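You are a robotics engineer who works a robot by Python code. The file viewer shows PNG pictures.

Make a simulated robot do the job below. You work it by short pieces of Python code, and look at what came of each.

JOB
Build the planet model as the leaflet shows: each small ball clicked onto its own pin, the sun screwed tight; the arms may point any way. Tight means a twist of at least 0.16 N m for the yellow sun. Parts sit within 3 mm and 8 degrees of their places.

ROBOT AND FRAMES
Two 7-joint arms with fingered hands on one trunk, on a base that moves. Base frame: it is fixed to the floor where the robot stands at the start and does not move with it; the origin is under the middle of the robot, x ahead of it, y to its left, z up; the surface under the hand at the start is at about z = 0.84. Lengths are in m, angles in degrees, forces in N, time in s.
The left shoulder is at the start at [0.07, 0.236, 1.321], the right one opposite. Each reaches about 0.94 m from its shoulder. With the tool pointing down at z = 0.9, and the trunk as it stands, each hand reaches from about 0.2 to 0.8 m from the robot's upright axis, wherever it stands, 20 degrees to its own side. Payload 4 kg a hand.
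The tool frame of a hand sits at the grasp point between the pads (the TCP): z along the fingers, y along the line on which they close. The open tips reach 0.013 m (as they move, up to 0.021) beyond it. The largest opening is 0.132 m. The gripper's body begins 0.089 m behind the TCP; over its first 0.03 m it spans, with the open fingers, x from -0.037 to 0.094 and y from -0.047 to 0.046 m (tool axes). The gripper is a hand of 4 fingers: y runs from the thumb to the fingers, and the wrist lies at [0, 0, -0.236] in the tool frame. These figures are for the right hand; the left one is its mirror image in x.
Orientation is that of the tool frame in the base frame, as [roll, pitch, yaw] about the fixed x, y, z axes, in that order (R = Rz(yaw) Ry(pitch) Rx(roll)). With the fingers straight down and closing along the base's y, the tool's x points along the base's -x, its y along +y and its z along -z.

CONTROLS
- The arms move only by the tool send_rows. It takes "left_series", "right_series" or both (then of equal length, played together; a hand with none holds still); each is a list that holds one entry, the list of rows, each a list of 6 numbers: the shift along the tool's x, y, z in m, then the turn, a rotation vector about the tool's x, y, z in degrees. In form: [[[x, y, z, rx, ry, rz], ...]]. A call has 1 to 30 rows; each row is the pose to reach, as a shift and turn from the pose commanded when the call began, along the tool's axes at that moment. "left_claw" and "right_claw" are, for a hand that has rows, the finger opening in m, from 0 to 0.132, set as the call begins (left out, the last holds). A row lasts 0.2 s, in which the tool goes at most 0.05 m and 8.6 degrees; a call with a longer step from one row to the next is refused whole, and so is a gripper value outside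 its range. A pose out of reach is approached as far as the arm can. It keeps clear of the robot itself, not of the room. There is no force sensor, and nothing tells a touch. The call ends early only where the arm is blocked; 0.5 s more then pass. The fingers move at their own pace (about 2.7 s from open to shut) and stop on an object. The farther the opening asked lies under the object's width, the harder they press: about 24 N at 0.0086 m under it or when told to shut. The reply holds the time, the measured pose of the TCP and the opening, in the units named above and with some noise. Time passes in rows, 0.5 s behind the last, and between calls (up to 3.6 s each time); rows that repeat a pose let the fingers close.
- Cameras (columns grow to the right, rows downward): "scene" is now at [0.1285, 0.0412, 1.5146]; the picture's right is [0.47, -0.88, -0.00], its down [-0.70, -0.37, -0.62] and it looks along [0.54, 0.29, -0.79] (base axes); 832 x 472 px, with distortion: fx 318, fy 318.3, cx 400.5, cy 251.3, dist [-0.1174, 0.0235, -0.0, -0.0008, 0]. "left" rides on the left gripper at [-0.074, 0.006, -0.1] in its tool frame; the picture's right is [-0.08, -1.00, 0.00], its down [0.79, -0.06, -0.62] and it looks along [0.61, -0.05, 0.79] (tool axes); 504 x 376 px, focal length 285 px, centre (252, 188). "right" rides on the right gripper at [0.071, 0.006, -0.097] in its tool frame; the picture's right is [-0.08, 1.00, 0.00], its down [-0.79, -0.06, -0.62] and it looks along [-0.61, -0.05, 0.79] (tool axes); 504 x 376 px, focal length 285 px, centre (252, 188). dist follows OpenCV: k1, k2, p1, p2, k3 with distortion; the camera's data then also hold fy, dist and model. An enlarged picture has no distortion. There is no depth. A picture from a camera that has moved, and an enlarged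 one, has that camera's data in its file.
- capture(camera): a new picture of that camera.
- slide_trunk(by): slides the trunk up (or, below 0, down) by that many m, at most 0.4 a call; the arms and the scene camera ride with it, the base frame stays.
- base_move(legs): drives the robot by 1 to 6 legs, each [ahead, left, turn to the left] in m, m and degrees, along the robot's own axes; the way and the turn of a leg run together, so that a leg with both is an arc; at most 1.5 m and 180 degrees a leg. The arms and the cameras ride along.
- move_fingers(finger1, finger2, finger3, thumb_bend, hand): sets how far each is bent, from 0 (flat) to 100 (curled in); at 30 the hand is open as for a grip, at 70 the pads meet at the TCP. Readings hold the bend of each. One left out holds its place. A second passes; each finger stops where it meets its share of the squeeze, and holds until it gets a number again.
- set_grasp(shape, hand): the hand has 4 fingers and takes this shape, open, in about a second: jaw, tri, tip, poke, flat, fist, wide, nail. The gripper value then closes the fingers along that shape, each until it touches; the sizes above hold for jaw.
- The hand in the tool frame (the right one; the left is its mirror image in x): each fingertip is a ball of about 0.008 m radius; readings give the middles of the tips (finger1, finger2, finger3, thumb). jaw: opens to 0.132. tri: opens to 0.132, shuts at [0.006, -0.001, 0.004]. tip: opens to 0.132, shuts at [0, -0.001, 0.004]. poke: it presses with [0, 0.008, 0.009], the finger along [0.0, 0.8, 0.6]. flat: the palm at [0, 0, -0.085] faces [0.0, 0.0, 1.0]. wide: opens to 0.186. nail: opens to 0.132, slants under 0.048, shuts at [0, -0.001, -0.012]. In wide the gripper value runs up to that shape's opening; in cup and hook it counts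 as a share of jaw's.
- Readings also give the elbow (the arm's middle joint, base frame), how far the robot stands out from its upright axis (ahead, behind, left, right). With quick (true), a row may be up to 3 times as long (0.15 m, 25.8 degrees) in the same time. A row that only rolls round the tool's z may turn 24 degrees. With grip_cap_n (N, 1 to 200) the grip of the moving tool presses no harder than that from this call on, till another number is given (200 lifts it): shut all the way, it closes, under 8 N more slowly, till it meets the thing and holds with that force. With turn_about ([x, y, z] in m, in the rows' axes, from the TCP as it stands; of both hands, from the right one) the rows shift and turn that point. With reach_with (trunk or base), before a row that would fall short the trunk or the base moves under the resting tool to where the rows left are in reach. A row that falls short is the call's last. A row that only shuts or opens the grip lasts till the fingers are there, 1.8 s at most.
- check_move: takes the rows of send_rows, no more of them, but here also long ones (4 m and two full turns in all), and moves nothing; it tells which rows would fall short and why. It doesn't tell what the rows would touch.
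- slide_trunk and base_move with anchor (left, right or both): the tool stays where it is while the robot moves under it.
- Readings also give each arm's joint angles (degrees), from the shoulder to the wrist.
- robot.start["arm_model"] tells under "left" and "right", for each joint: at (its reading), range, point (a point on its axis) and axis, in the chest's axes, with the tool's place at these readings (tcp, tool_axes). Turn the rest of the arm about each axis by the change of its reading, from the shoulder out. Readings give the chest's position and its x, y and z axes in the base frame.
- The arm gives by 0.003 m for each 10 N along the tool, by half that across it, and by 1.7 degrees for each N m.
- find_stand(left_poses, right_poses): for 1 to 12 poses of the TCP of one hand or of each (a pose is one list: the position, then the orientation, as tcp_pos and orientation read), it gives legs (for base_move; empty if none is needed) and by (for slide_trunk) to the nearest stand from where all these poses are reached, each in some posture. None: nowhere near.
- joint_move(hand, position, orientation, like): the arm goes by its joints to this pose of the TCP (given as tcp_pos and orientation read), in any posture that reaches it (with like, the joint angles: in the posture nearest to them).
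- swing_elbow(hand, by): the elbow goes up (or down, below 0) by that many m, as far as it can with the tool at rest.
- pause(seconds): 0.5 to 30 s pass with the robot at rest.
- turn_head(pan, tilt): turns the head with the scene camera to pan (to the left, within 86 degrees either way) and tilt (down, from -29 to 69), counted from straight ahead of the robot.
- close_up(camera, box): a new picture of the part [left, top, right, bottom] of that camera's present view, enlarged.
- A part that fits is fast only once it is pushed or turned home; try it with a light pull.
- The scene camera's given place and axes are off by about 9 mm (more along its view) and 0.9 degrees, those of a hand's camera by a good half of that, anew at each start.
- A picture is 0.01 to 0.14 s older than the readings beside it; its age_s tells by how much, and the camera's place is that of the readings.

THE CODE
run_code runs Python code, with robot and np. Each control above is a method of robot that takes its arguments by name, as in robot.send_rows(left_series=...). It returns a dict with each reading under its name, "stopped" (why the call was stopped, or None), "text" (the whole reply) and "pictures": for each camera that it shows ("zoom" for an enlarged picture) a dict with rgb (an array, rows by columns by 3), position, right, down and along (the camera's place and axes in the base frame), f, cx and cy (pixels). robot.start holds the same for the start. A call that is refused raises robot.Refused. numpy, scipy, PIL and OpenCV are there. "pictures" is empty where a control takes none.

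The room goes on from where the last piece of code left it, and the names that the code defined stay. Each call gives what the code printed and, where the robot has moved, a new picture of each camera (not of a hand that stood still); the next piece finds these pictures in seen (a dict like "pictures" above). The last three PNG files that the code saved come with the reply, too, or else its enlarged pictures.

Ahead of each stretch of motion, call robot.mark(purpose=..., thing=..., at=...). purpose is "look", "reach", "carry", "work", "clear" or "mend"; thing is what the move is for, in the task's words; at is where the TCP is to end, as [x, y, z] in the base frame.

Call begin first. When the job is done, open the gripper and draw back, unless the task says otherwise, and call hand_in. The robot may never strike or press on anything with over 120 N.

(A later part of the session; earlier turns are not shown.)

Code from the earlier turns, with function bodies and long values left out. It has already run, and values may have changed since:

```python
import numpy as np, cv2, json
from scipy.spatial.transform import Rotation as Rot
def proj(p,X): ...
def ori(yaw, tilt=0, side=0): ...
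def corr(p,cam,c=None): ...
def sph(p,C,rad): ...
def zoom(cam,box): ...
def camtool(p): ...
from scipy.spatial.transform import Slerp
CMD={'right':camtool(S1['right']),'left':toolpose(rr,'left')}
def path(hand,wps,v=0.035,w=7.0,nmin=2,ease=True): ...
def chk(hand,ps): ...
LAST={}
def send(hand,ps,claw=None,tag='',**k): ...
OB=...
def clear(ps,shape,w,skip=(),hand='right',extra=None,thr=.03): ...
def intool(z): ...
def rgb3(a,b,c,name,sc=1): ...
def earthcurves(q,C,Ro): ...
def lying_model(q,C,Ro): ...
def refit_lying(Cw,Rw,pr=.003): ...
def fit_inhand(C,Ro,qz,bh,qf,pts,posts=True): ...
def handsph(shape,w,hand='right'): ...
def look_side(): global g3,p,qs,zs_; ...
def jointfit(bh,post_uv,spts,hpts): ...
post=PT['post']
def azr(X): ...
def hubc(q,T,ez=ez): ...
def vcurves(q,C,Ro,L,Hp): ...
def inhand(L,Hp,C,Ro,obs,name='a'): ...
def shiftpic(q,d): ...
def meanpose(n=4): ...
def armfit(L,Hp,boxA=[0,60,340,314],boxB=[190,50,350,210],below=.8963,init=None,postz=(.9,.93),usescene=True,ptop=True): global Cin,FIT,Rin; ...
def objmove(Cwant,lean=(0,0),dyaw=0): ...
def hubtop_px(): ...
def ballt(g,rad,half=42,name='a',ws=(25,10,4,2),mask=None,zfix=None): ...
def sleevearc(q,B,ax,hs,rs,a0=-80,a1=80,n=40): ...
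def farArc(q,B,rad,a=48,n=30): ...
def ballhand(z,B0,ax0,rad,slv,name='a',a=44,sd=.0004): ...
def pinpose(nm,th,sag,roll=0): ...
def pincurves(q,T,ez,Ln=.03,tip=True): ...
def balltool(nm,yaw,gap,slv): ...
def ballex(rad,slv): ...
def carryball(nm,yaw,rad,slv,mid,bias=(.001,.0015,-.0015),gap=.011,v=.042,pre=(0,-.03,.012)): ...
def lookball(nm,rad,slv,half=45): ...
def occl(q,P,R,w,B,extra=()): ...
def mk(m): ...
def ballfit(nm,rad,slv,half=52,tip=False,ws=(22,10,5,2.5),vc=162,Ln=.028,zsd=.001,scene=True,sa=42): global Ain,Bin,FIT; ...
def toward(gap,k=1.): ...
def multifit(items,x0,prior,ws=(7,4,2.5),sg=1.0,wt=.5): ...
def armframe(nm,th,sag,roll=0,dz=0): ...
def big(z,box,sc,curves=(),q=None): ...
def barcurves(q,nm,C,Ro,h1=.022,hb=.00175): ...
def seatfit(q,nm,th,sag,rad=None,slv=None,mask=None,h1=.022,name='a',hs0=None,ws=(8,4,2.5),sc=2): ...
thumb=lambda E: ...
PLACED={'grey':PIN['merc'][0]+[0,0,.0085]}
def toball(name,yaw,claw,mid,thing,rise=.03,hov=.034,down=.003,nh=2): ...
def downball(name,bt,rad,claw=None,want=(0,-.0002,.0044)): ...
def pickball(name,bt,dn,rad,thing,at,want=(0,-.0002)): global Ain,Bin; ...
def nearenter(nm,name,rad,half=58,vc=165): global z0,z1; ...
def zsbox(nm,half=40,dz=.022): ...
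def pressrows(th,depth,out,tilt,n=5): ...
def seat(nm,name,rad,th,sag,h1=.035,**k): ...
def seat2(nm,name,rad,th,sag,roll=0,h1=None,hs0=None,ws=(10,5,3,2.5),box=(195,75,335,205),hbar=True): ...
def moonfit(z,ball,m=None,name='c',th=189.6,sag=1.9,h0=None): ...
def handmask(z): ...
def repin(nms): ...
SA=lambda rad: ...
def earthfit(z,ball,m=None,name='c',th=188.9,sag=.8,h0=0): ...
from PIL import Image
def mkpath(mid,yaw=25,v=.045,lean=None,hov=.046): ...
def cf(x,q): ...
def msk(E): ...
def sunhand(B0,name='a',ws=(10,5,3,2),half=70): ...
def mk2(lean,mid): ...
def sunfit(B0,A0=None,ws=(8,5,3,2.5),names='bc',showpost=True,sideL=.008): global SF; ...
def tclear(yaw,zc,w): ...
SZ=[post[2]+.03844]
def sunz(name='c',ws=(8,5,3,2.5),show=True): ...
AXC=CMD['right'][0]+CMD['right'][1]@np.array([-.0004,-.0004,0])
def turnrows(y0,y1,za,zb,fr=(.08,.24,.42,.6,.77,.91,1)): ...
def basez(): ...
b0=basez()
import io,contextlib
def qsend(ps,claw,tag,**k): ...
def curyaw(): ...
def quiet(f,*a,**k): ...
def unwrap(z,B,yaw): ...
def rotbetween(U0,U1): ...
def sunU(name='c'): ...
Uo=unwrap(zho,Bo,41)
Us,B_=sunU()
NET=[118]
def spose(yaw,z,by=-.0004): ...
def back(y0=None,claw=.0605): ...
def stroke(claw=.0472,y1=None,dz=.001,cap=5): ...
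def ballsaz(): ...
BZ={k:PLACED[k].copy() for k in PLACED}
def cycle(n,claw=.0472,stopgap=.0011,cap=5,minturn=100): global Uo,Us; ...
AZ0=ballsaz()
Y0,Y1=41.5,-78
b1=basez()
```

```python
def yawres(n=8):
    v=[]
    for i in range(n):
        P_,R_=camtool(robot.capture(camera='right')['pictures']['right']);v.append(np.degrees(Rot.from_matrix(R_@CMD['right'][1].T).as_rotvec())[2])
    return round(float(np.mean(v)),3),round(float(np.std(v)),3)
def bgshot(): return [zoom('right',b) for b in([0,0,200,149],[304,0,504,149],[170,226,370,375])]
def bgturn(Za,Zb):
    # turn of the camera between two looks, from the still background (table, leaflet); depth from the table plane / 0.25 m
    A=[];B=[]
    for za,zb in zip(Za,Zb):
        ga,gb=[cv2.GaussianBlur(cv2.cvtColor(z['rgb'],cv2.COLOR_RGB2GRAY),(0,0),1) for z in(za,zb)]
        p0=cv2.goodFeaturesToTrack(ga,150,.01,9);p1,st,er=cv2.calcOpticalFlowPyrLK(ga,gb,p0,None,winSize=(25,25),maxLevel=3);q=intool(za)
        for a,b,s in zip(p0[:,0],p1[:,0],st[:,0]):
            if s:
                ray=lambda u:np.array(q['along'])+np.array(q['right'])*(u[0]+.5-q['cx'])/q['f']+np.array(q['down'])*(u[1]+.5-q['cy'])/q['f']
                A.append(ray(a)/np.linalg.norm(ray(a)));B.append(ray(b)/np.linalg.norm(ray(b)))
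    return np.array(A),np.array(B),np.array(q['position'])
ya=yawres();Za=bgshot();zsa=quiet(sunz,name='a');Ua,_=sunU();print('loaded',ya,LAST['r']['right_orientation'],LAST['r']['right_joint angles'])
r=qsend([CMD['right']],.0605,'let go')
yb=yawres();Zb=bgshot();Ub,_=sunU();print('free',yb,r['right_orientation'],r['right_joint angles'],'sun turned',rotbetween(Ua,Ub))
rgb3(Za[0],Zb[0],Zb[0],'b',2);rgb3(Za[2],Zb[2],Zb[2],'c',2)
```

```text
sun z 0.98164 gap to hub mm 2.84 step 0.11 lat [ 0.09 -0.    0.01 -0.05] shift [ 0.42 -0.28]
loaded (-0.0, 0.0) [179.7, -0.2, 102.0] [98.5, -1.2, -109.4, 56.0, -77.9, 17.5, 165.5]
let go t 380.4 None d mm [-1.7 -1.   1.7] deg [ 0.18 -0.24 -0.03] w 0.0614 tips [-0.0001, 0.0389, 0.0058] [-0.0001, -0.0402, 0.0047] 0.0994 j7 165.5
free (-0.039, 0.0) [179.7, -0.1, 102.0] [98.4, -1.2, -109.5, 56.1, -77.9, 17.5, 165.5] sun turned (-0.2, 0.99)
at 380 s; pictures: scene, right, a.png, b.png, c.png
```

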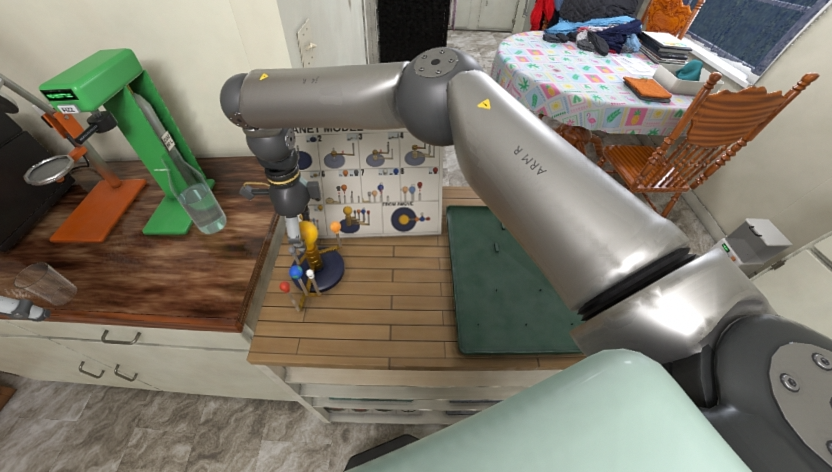

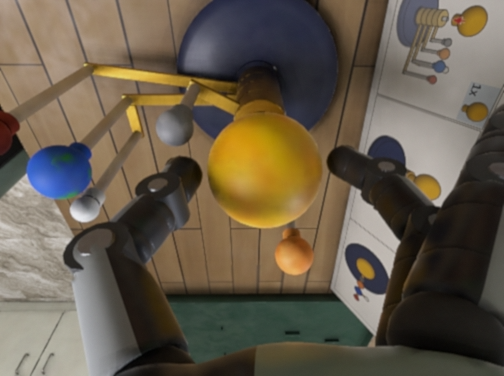

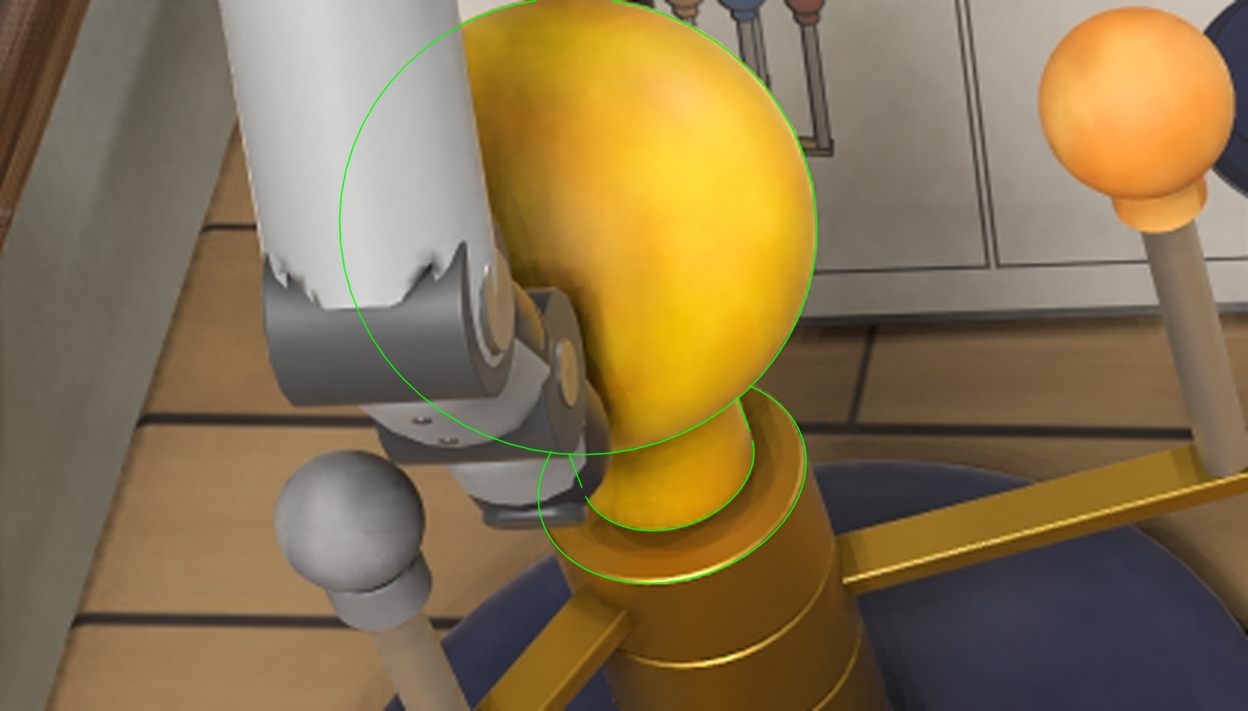

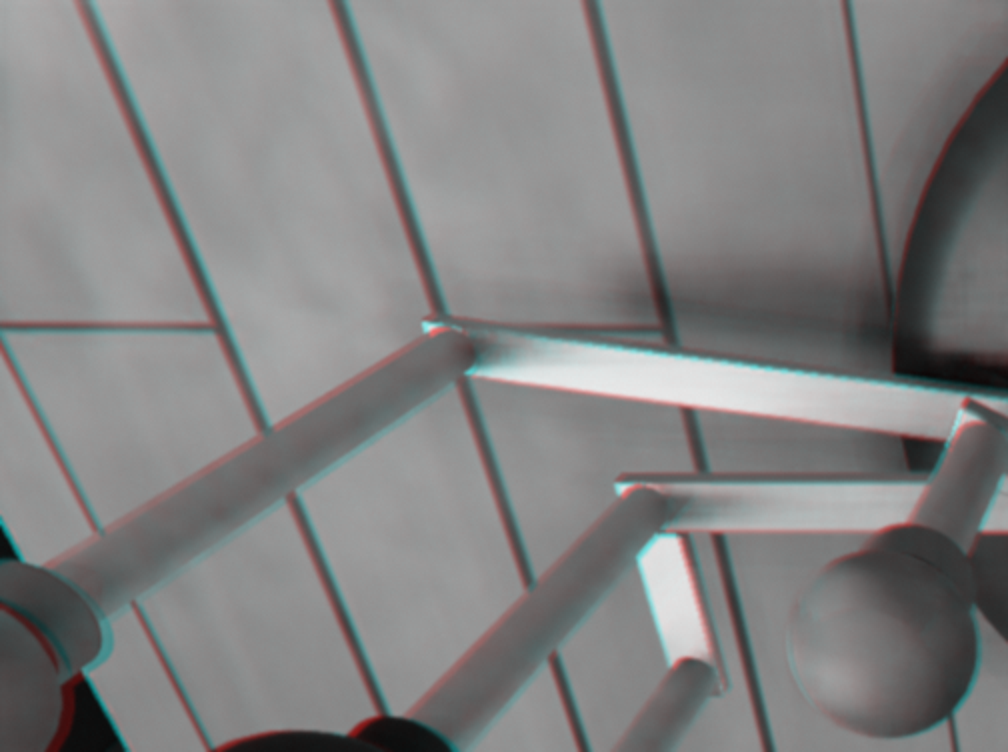

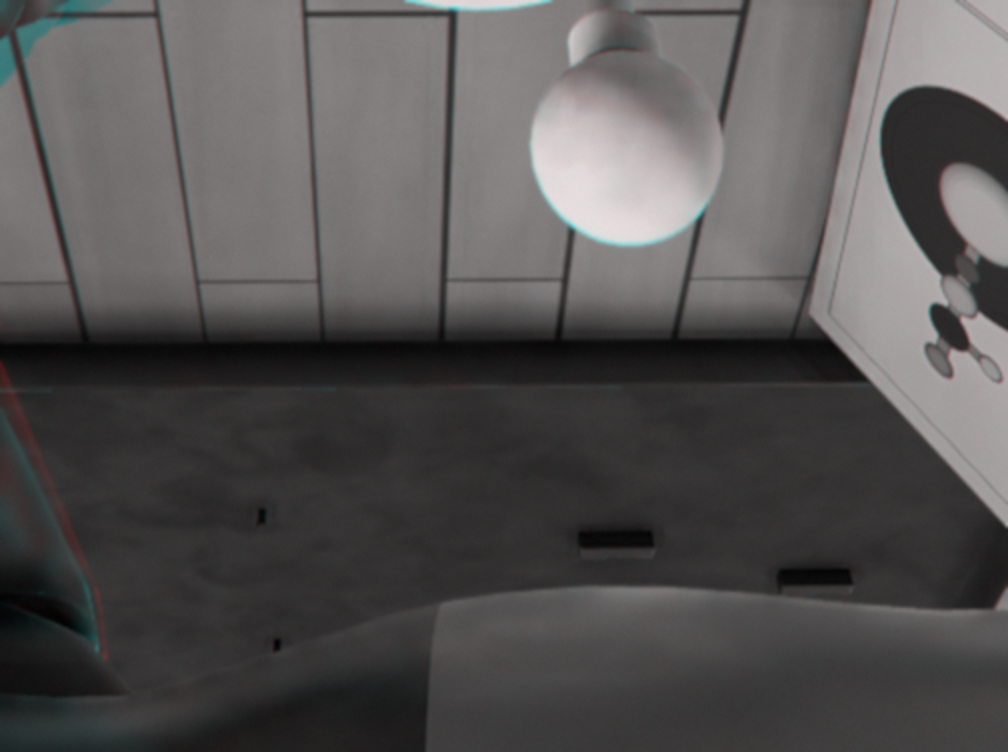

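```python
def yawres(): 
    P_,R_=camtool(robot.capture(camera='right')['pictures']['right']);return round(float(np.degrees(Rot.from_matrix(R_@CMD['right'][1].T).as_rotvec())[2]),3)
za=CMD['right'][0][2];zb=SZ[-1]+.0032
r=qsend([spose(-78+68*f,za+(zb-za)*min(1,2*f),.0002) for f in(.12,.42,.72,.92,1)],.0605,'back')
Ut0,B_=sunU();print(B_*1e3,'res',yawres(),'vs before',rotbetween(Ub,Ut0))
robot.mark(purpose='work',thing='tighten the yellow sun',at=np.round(CMD['right'][0],3).tolist())
ys=[-10.1,-10.2,-10.4,-10.8,-12.5,-16.5,-21,-25.5,-28.5,-30]
r=qsend([spose(y,zb-.0012*min(1,max(0,(i-3)/3)),-.0004) for i,y in enumerate(ys)],.043,'tighten 1',grip_cap_n=14)
Ut1,B_=sunU();print(B_*1e3,'res',yawres(),'sun turned',rotbetween(Ut0,Ut1),ballsaz());quiet(sunz,name='a');b1=basez();rgb3(b0,b1,b1,'b',1.5)
```

```text
back t 381.9 None d mm [-1.7 -2.4  2.9] deg [-0.17 -0.03  0.24] w 0.0614 tips [-0.0001, 0.0389, 0.0058] [-0.0001, -0.0402, 0.0047] 0.0997 j7 105.8
[-0.4622 -0.0316  4.4936] res 0.264 vs before (-1.2, 0.72)
tighten 1 t 384.4 None d mm [-1.4 -1.7  4. ] deg [ 0.23 -0.12  0.52] w 0.0472 tips [-0.0005, 0.0312, 0.0053] [0.0, -0.0348, 0.0026] 0.088 j7 122.2
[-0.828  -0.6088  4.3663] res 0.529 sun turned (1.9, 0.97) [(160.2, 46.4), (203.1, 104.7), (180.4, 133.8)]
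   sun z 0.98154 gap to hub mm 2.74 step -0.11 lat [ 0.11 -0.05  0.01 -0.05] shift [ 0.54 -0.18]
at 384 s; pictures: scene, right, c.png, a.png, b.png
```

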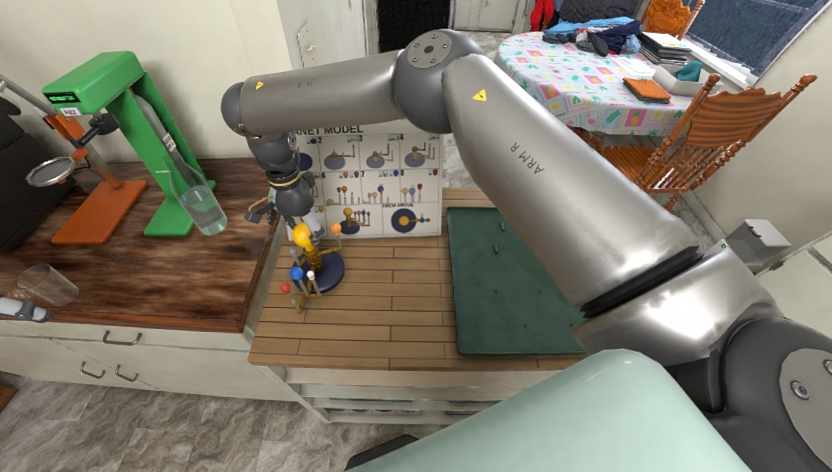

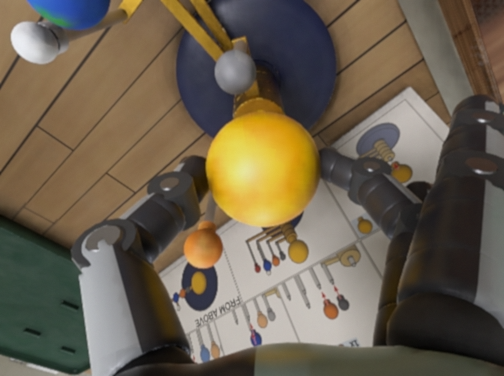

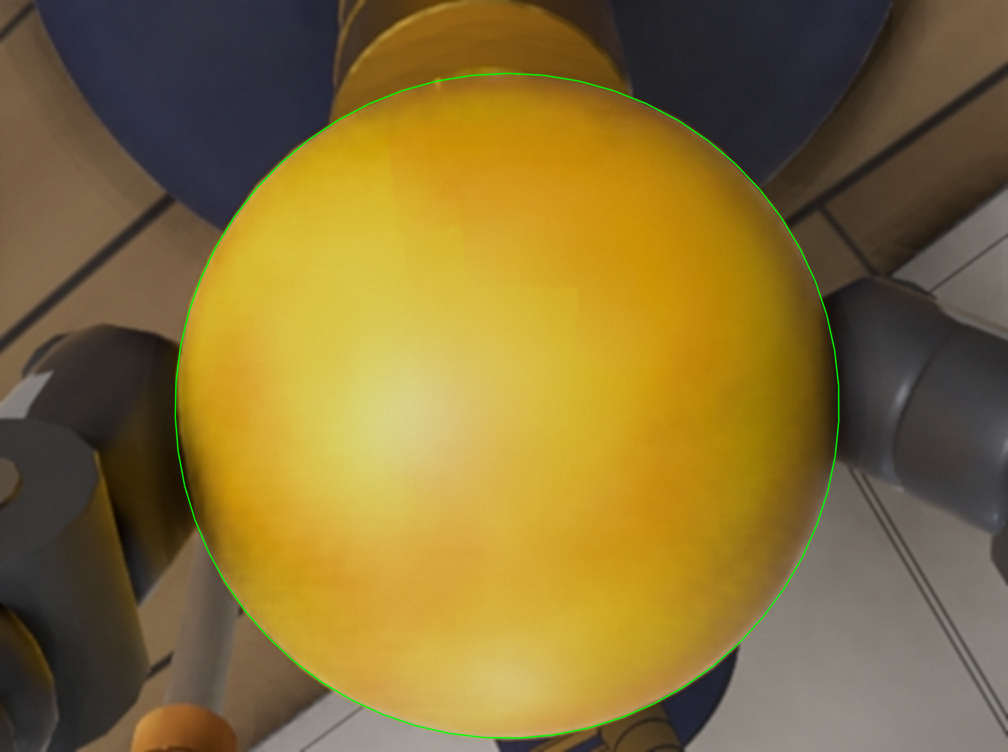

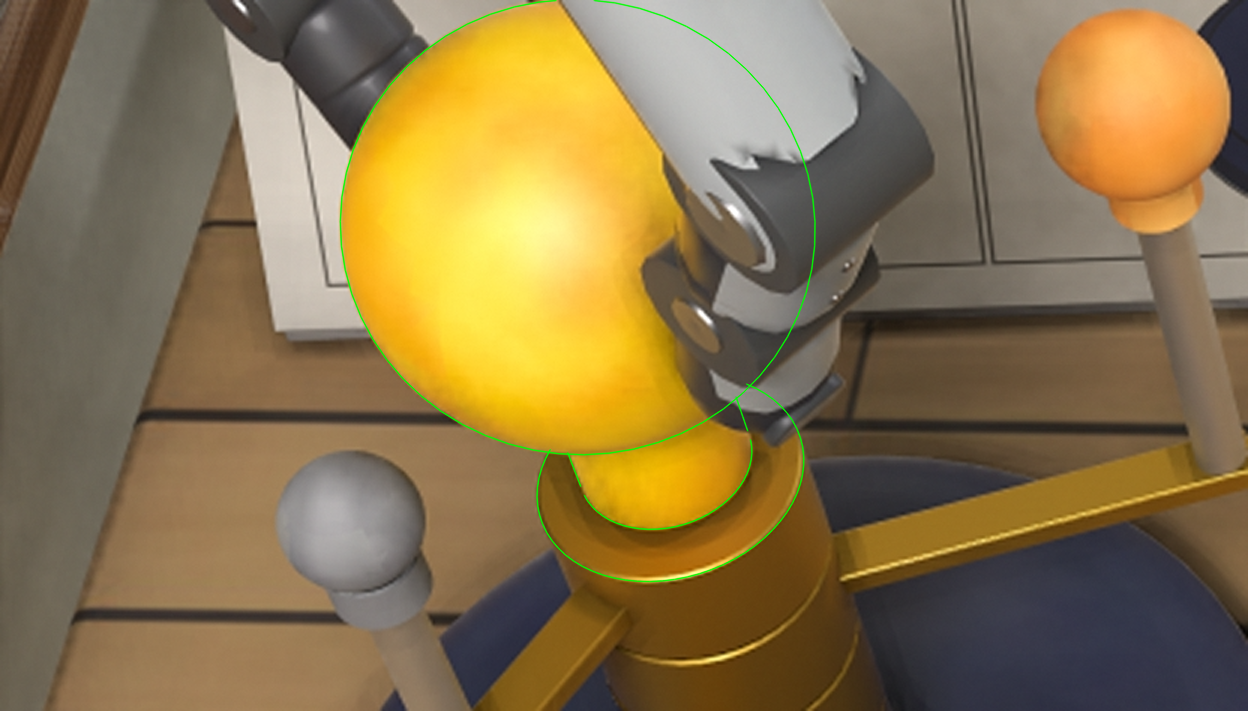

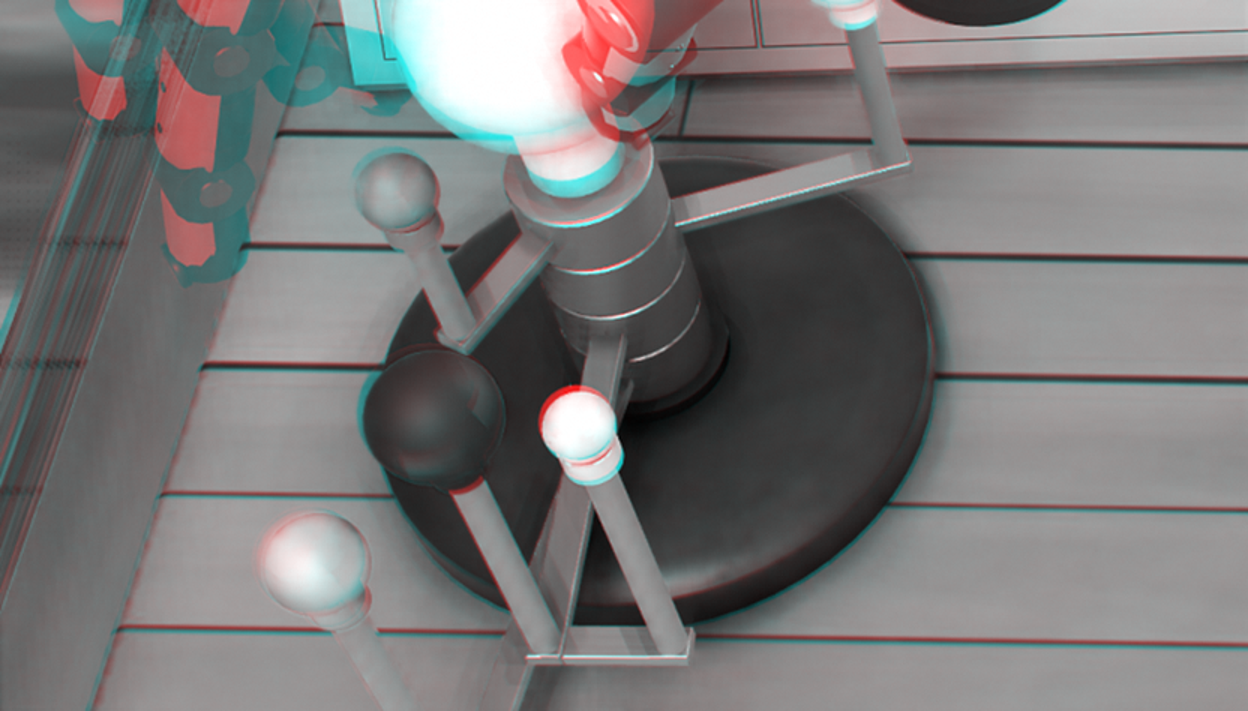

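```python
zc_=CMD['right'][0][2]
ys=[-30.1,-30.2,-30.5,-32.5,-36,-39.5,-43,-45]
r=qsend([spose(y,zc_,-.0004) for y in ys],.0395,'tighten 2',grip_cap_n=200)
Ut2,B_=sunU();print(B_*1e3,'res',yawres(),'sun turned',rotbetween(Ut1,Ut2),ballsaz());quiet(sunz,name='a');b2=basez();rgb3(b1,b2,b2,'b',1.5)
```

```text
tighten 2 t 386.4 None d mm [-5.6  0.9  4.1] deg [0.25 0.09 1.  ] w 0.0462 tips [-0.0005, 0.0312, 0.0053] [0.0006, -0.0319, 0.0028] 0.0768 j7 135.8
[-1.0844 -2.0924  5.3424] res 0.994 sun turned (7.1, 0.47) [(160.3, 46.2), (203.2, 104.7), (180.4, 133.7)]
   sun z 0.98154 gap to hub mm 2.74 step -0.0 lat [ 0.12 -0.04  0.01 -0.05] shift [ 0.38 -0.06]
at 386 s; pictures: scene, right, c.png, a.png, b.png
```

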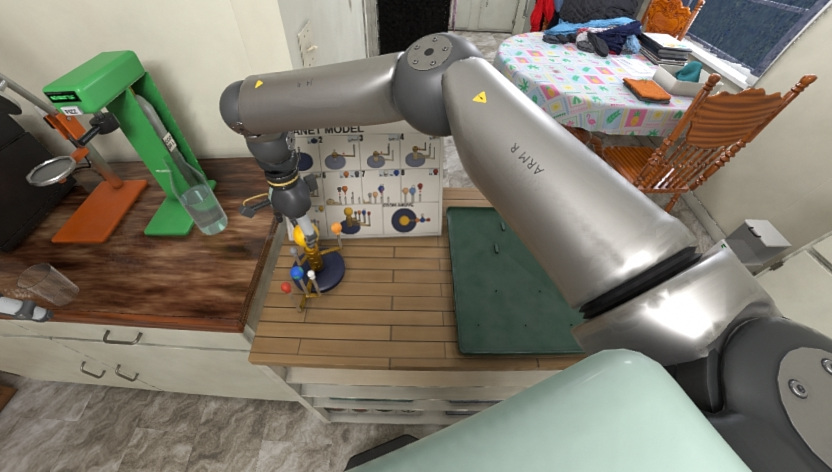

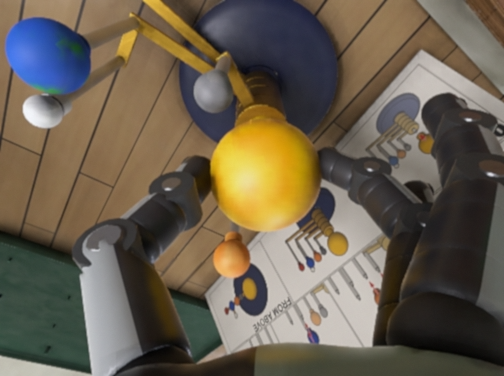

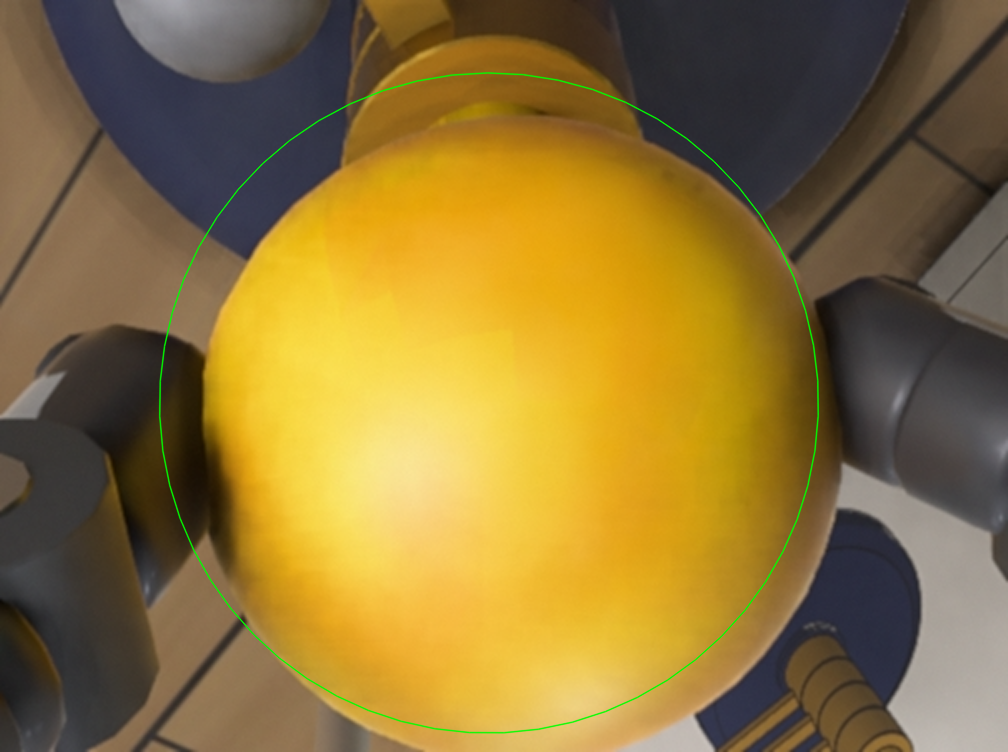

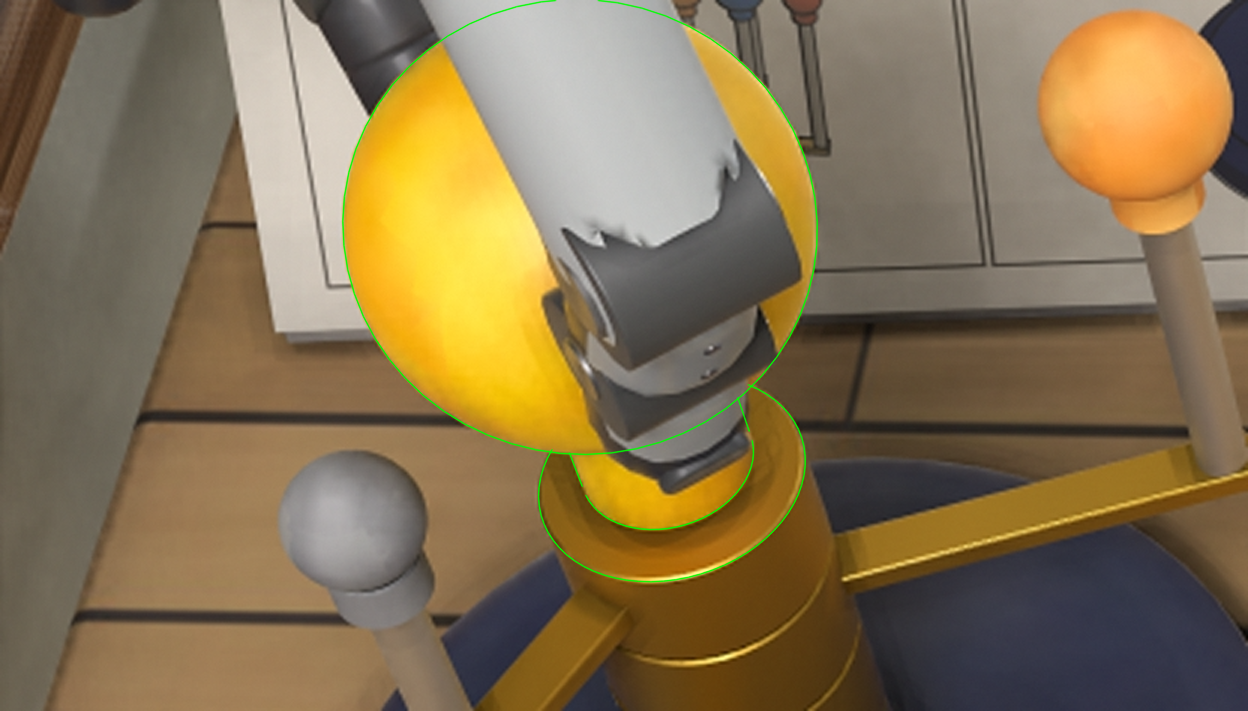

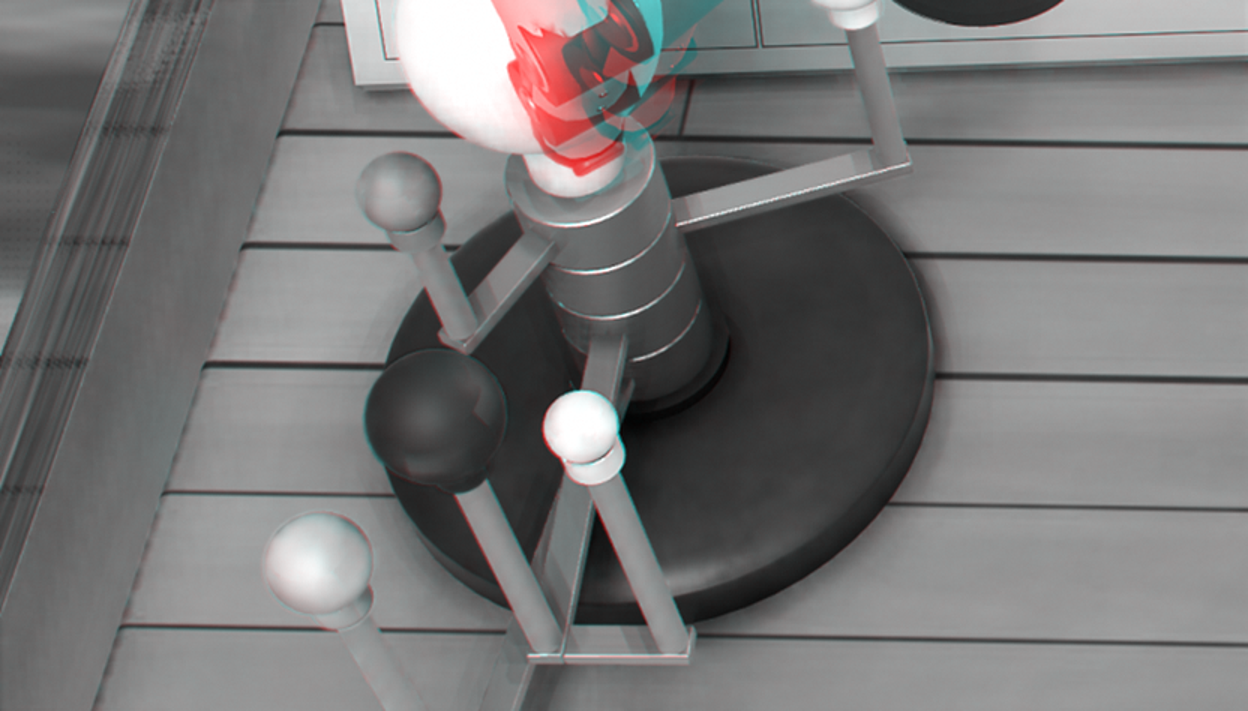

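```python
robot.mark(purpose='clear',thing='yellow sun',at=[0.56,0.58,1.09])
ra=yawres()
r=qsend([CMD['right']],.064,'let go')
Ut3,B_=sunU();print(B_*1e3,'res loaded',ra,'free',yawres(),'sun turned since tighten 1',rotbetween(Ut1,Ut3),'since light grip',rotbetween(Ut0,Ut3),ballsaz());quiet(sunz,name='a');b3=basez();rgb3(b1,b3,b3,'b',1.5)
```

```text
let go t 388.1 None d mm [-2.5 -1.9  2.2] deg [ 0.11 -0.05  0.12] w 0.0646 tips [-0.0005, 0.04, 0.0046] [0.0001, -0.0418, 0.0029] 0.1009 j7 136.5
[-0.9156 -0.1168  2.9453] res loaded 0.994 free 0.132 sun turned since tighten 1 (1.0, 0.95) since light grip (1.9, 0.91) [(160.2, 46.4), (203.1, 104.7), (180.4, 133.8)]
   sun z 0.98176 gap to hub mm 2.96 step 0.23 lat [ 0.07  0.01 -0.01 -0.02] shift [ 0.29 -0.3 ]
at 388 s; pictures: scene, right, c.png, a.png, b.png
```

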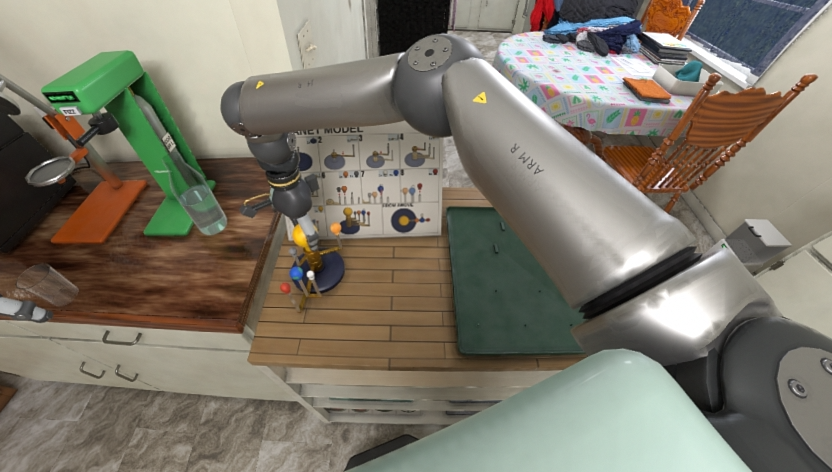

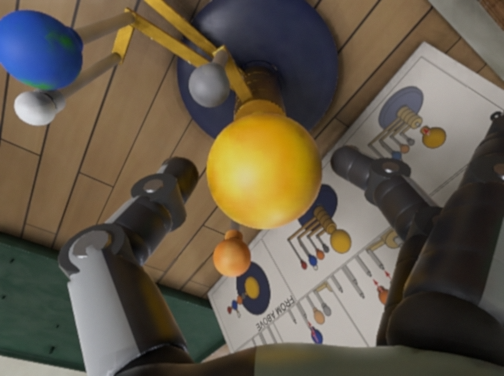

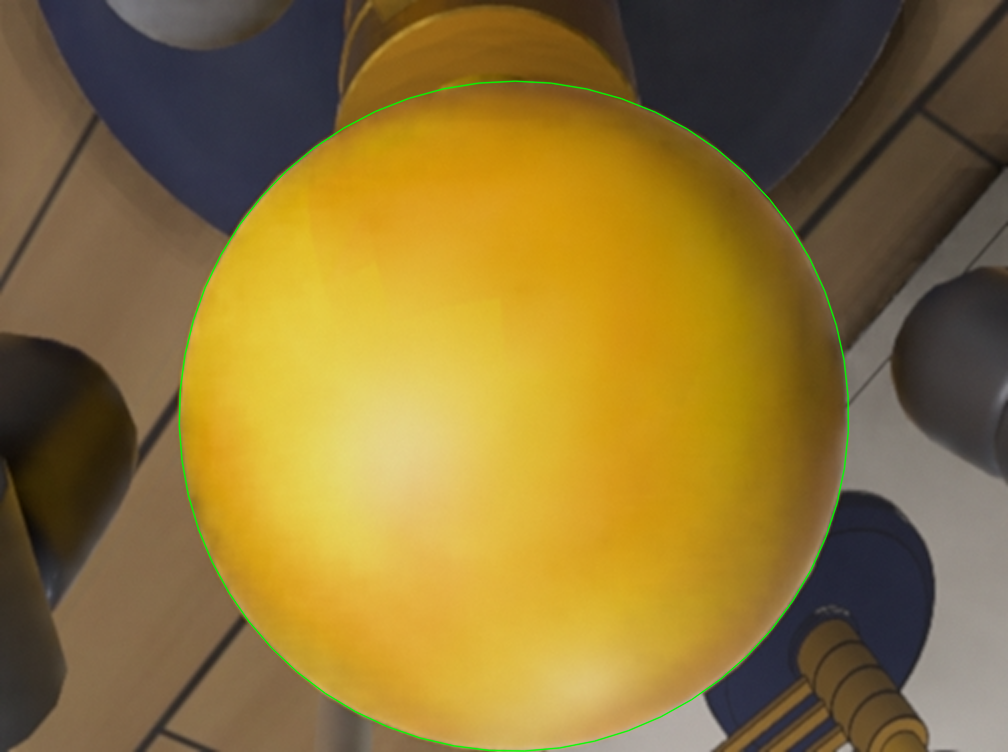

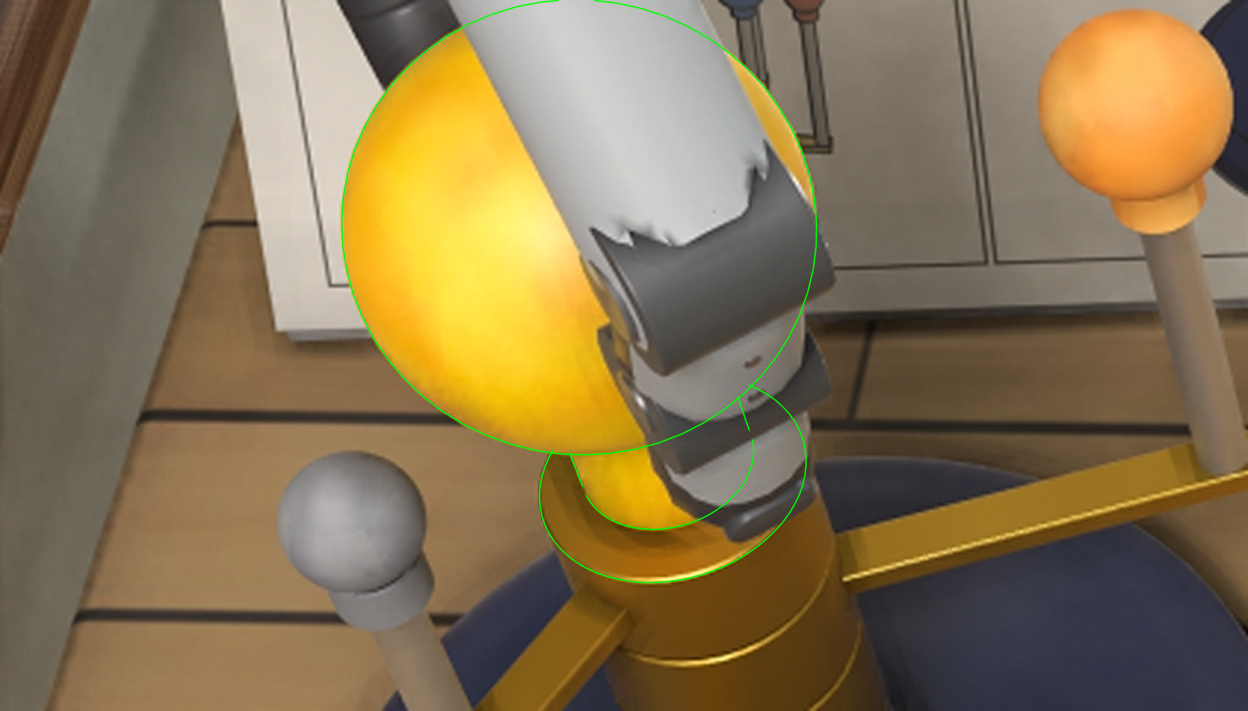

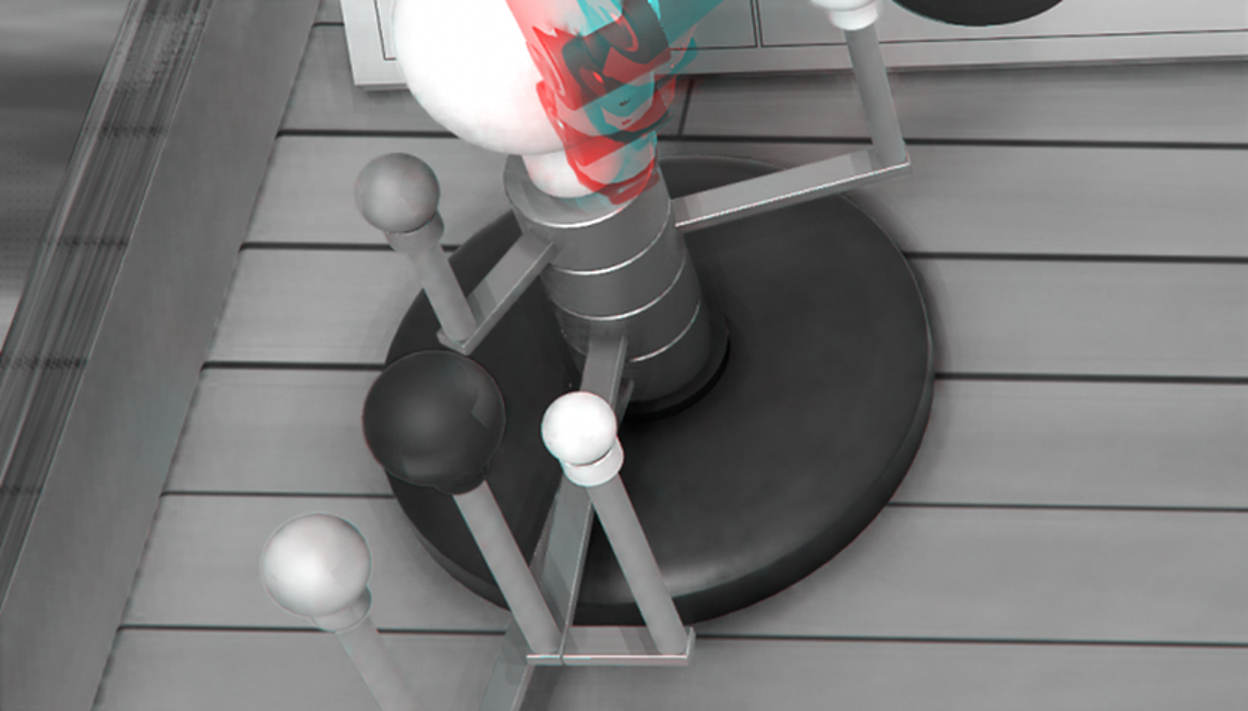

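```python
OB['sun']=(np.array([np.r_[post[:2],.9816]]),.028)
Pc,Rc=CMD['right'];Re=ori(-25);sl=Slerp([0,1],Rot.from_matrix([Rc,Re]))
Pe=np.array([.565,.43,1.08])
ps=path('right',[(Pc+[0,0,.03],Rc),(Pc+[0,-.012,.065],Rc),(np.array([.57,.53,1.075]),sl(.5).as_matrix()),(Pe,Re)],v=.04,w=7)
clear(ps[:3],'tip',.07,thr=.03);clear(ps,'tip',.1,thr=.05);c=chk('right',ps)
if 'every row' in c['text']:
    robot.mark(purpose='clear',thing='planet model',at=Pe.tolist())
    r=send('right',ps,claw=.1,tag='draw back')
    p=corr(robot.capture(camera='scene')['pictures']['scene'],'scene');u,v=proj(p,[.54,.6,.94]);z=zoom('scene',[u-95,v-58,u+95,v+50]);Image.fromarray(z['rgb']).resize((1456,827)).save('a.png')
    z=zoom('scene',[334,200,372,236]);Image.fromarray(z['rgb']).resize((int(z['rgb'].shape[1]*1.5),int(z['rgb'].shape[0]*1.5))).save('b.png')
    quiet(sunz,name='c')
```

```text
clearances {'sun': (0.0068, 0.0, (0.0, -0.045, 0.004))}
clearances {'sun': (0.0212, 0.0, (0.0, -0.06, 0.004)), 'grey': (0.0407, 0.0, (0.0, -0.06, 0.004)), 'blue': (0.0399, 0.0, (0.0, -0.06, 0.004)), 'white': (0.0389, 0.0, (0.0, -0.06, 0.004)), 'earth': (0.0471, 0.0, (0.0, -0.06, 0.004)), 'merc': (0.0499, 0.0, (0.0, -0.06, 0.004))}
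8 rows: every row is in reach
right fingertips at the last pose, as now bent (base frame): [[0.585, 0.53, 1.093], [0.58, 0.465, 1.077], [0.627, 0.511, 1.095], [0.545, 0.391, 1.079]]
draw back t 390.2 stopped None | cmd [0.565 0.43  1.08 ] read-cmd mm [-1.5 -2.4  1.9] deg [ 0.36 -0.17 -0.3 ] w 0.0967
   cam-cmd mm [-2.48 -2.74  1.44] deg [ 0.24 -0.17 -0.25]
   tips [[0.0238, 0.1018, -0.0122], [0.0004, 0.0584, 0.0051], [-0.0236, 0.1029, -0.0122], [0.0002, -0.0589, 0.003]] q [123.1, 28.0, -120.7, 104.0, -69.2, 24.3, 127.7]
   sun z 0.98157 gap to hub mm 2.77 step -0.19 lat [ 0.09  0.01  0.01 -0.06] shift [ 0.55 -0.27]
at 390 s; pictures: scene, right, a.png, b.png, c.png
```

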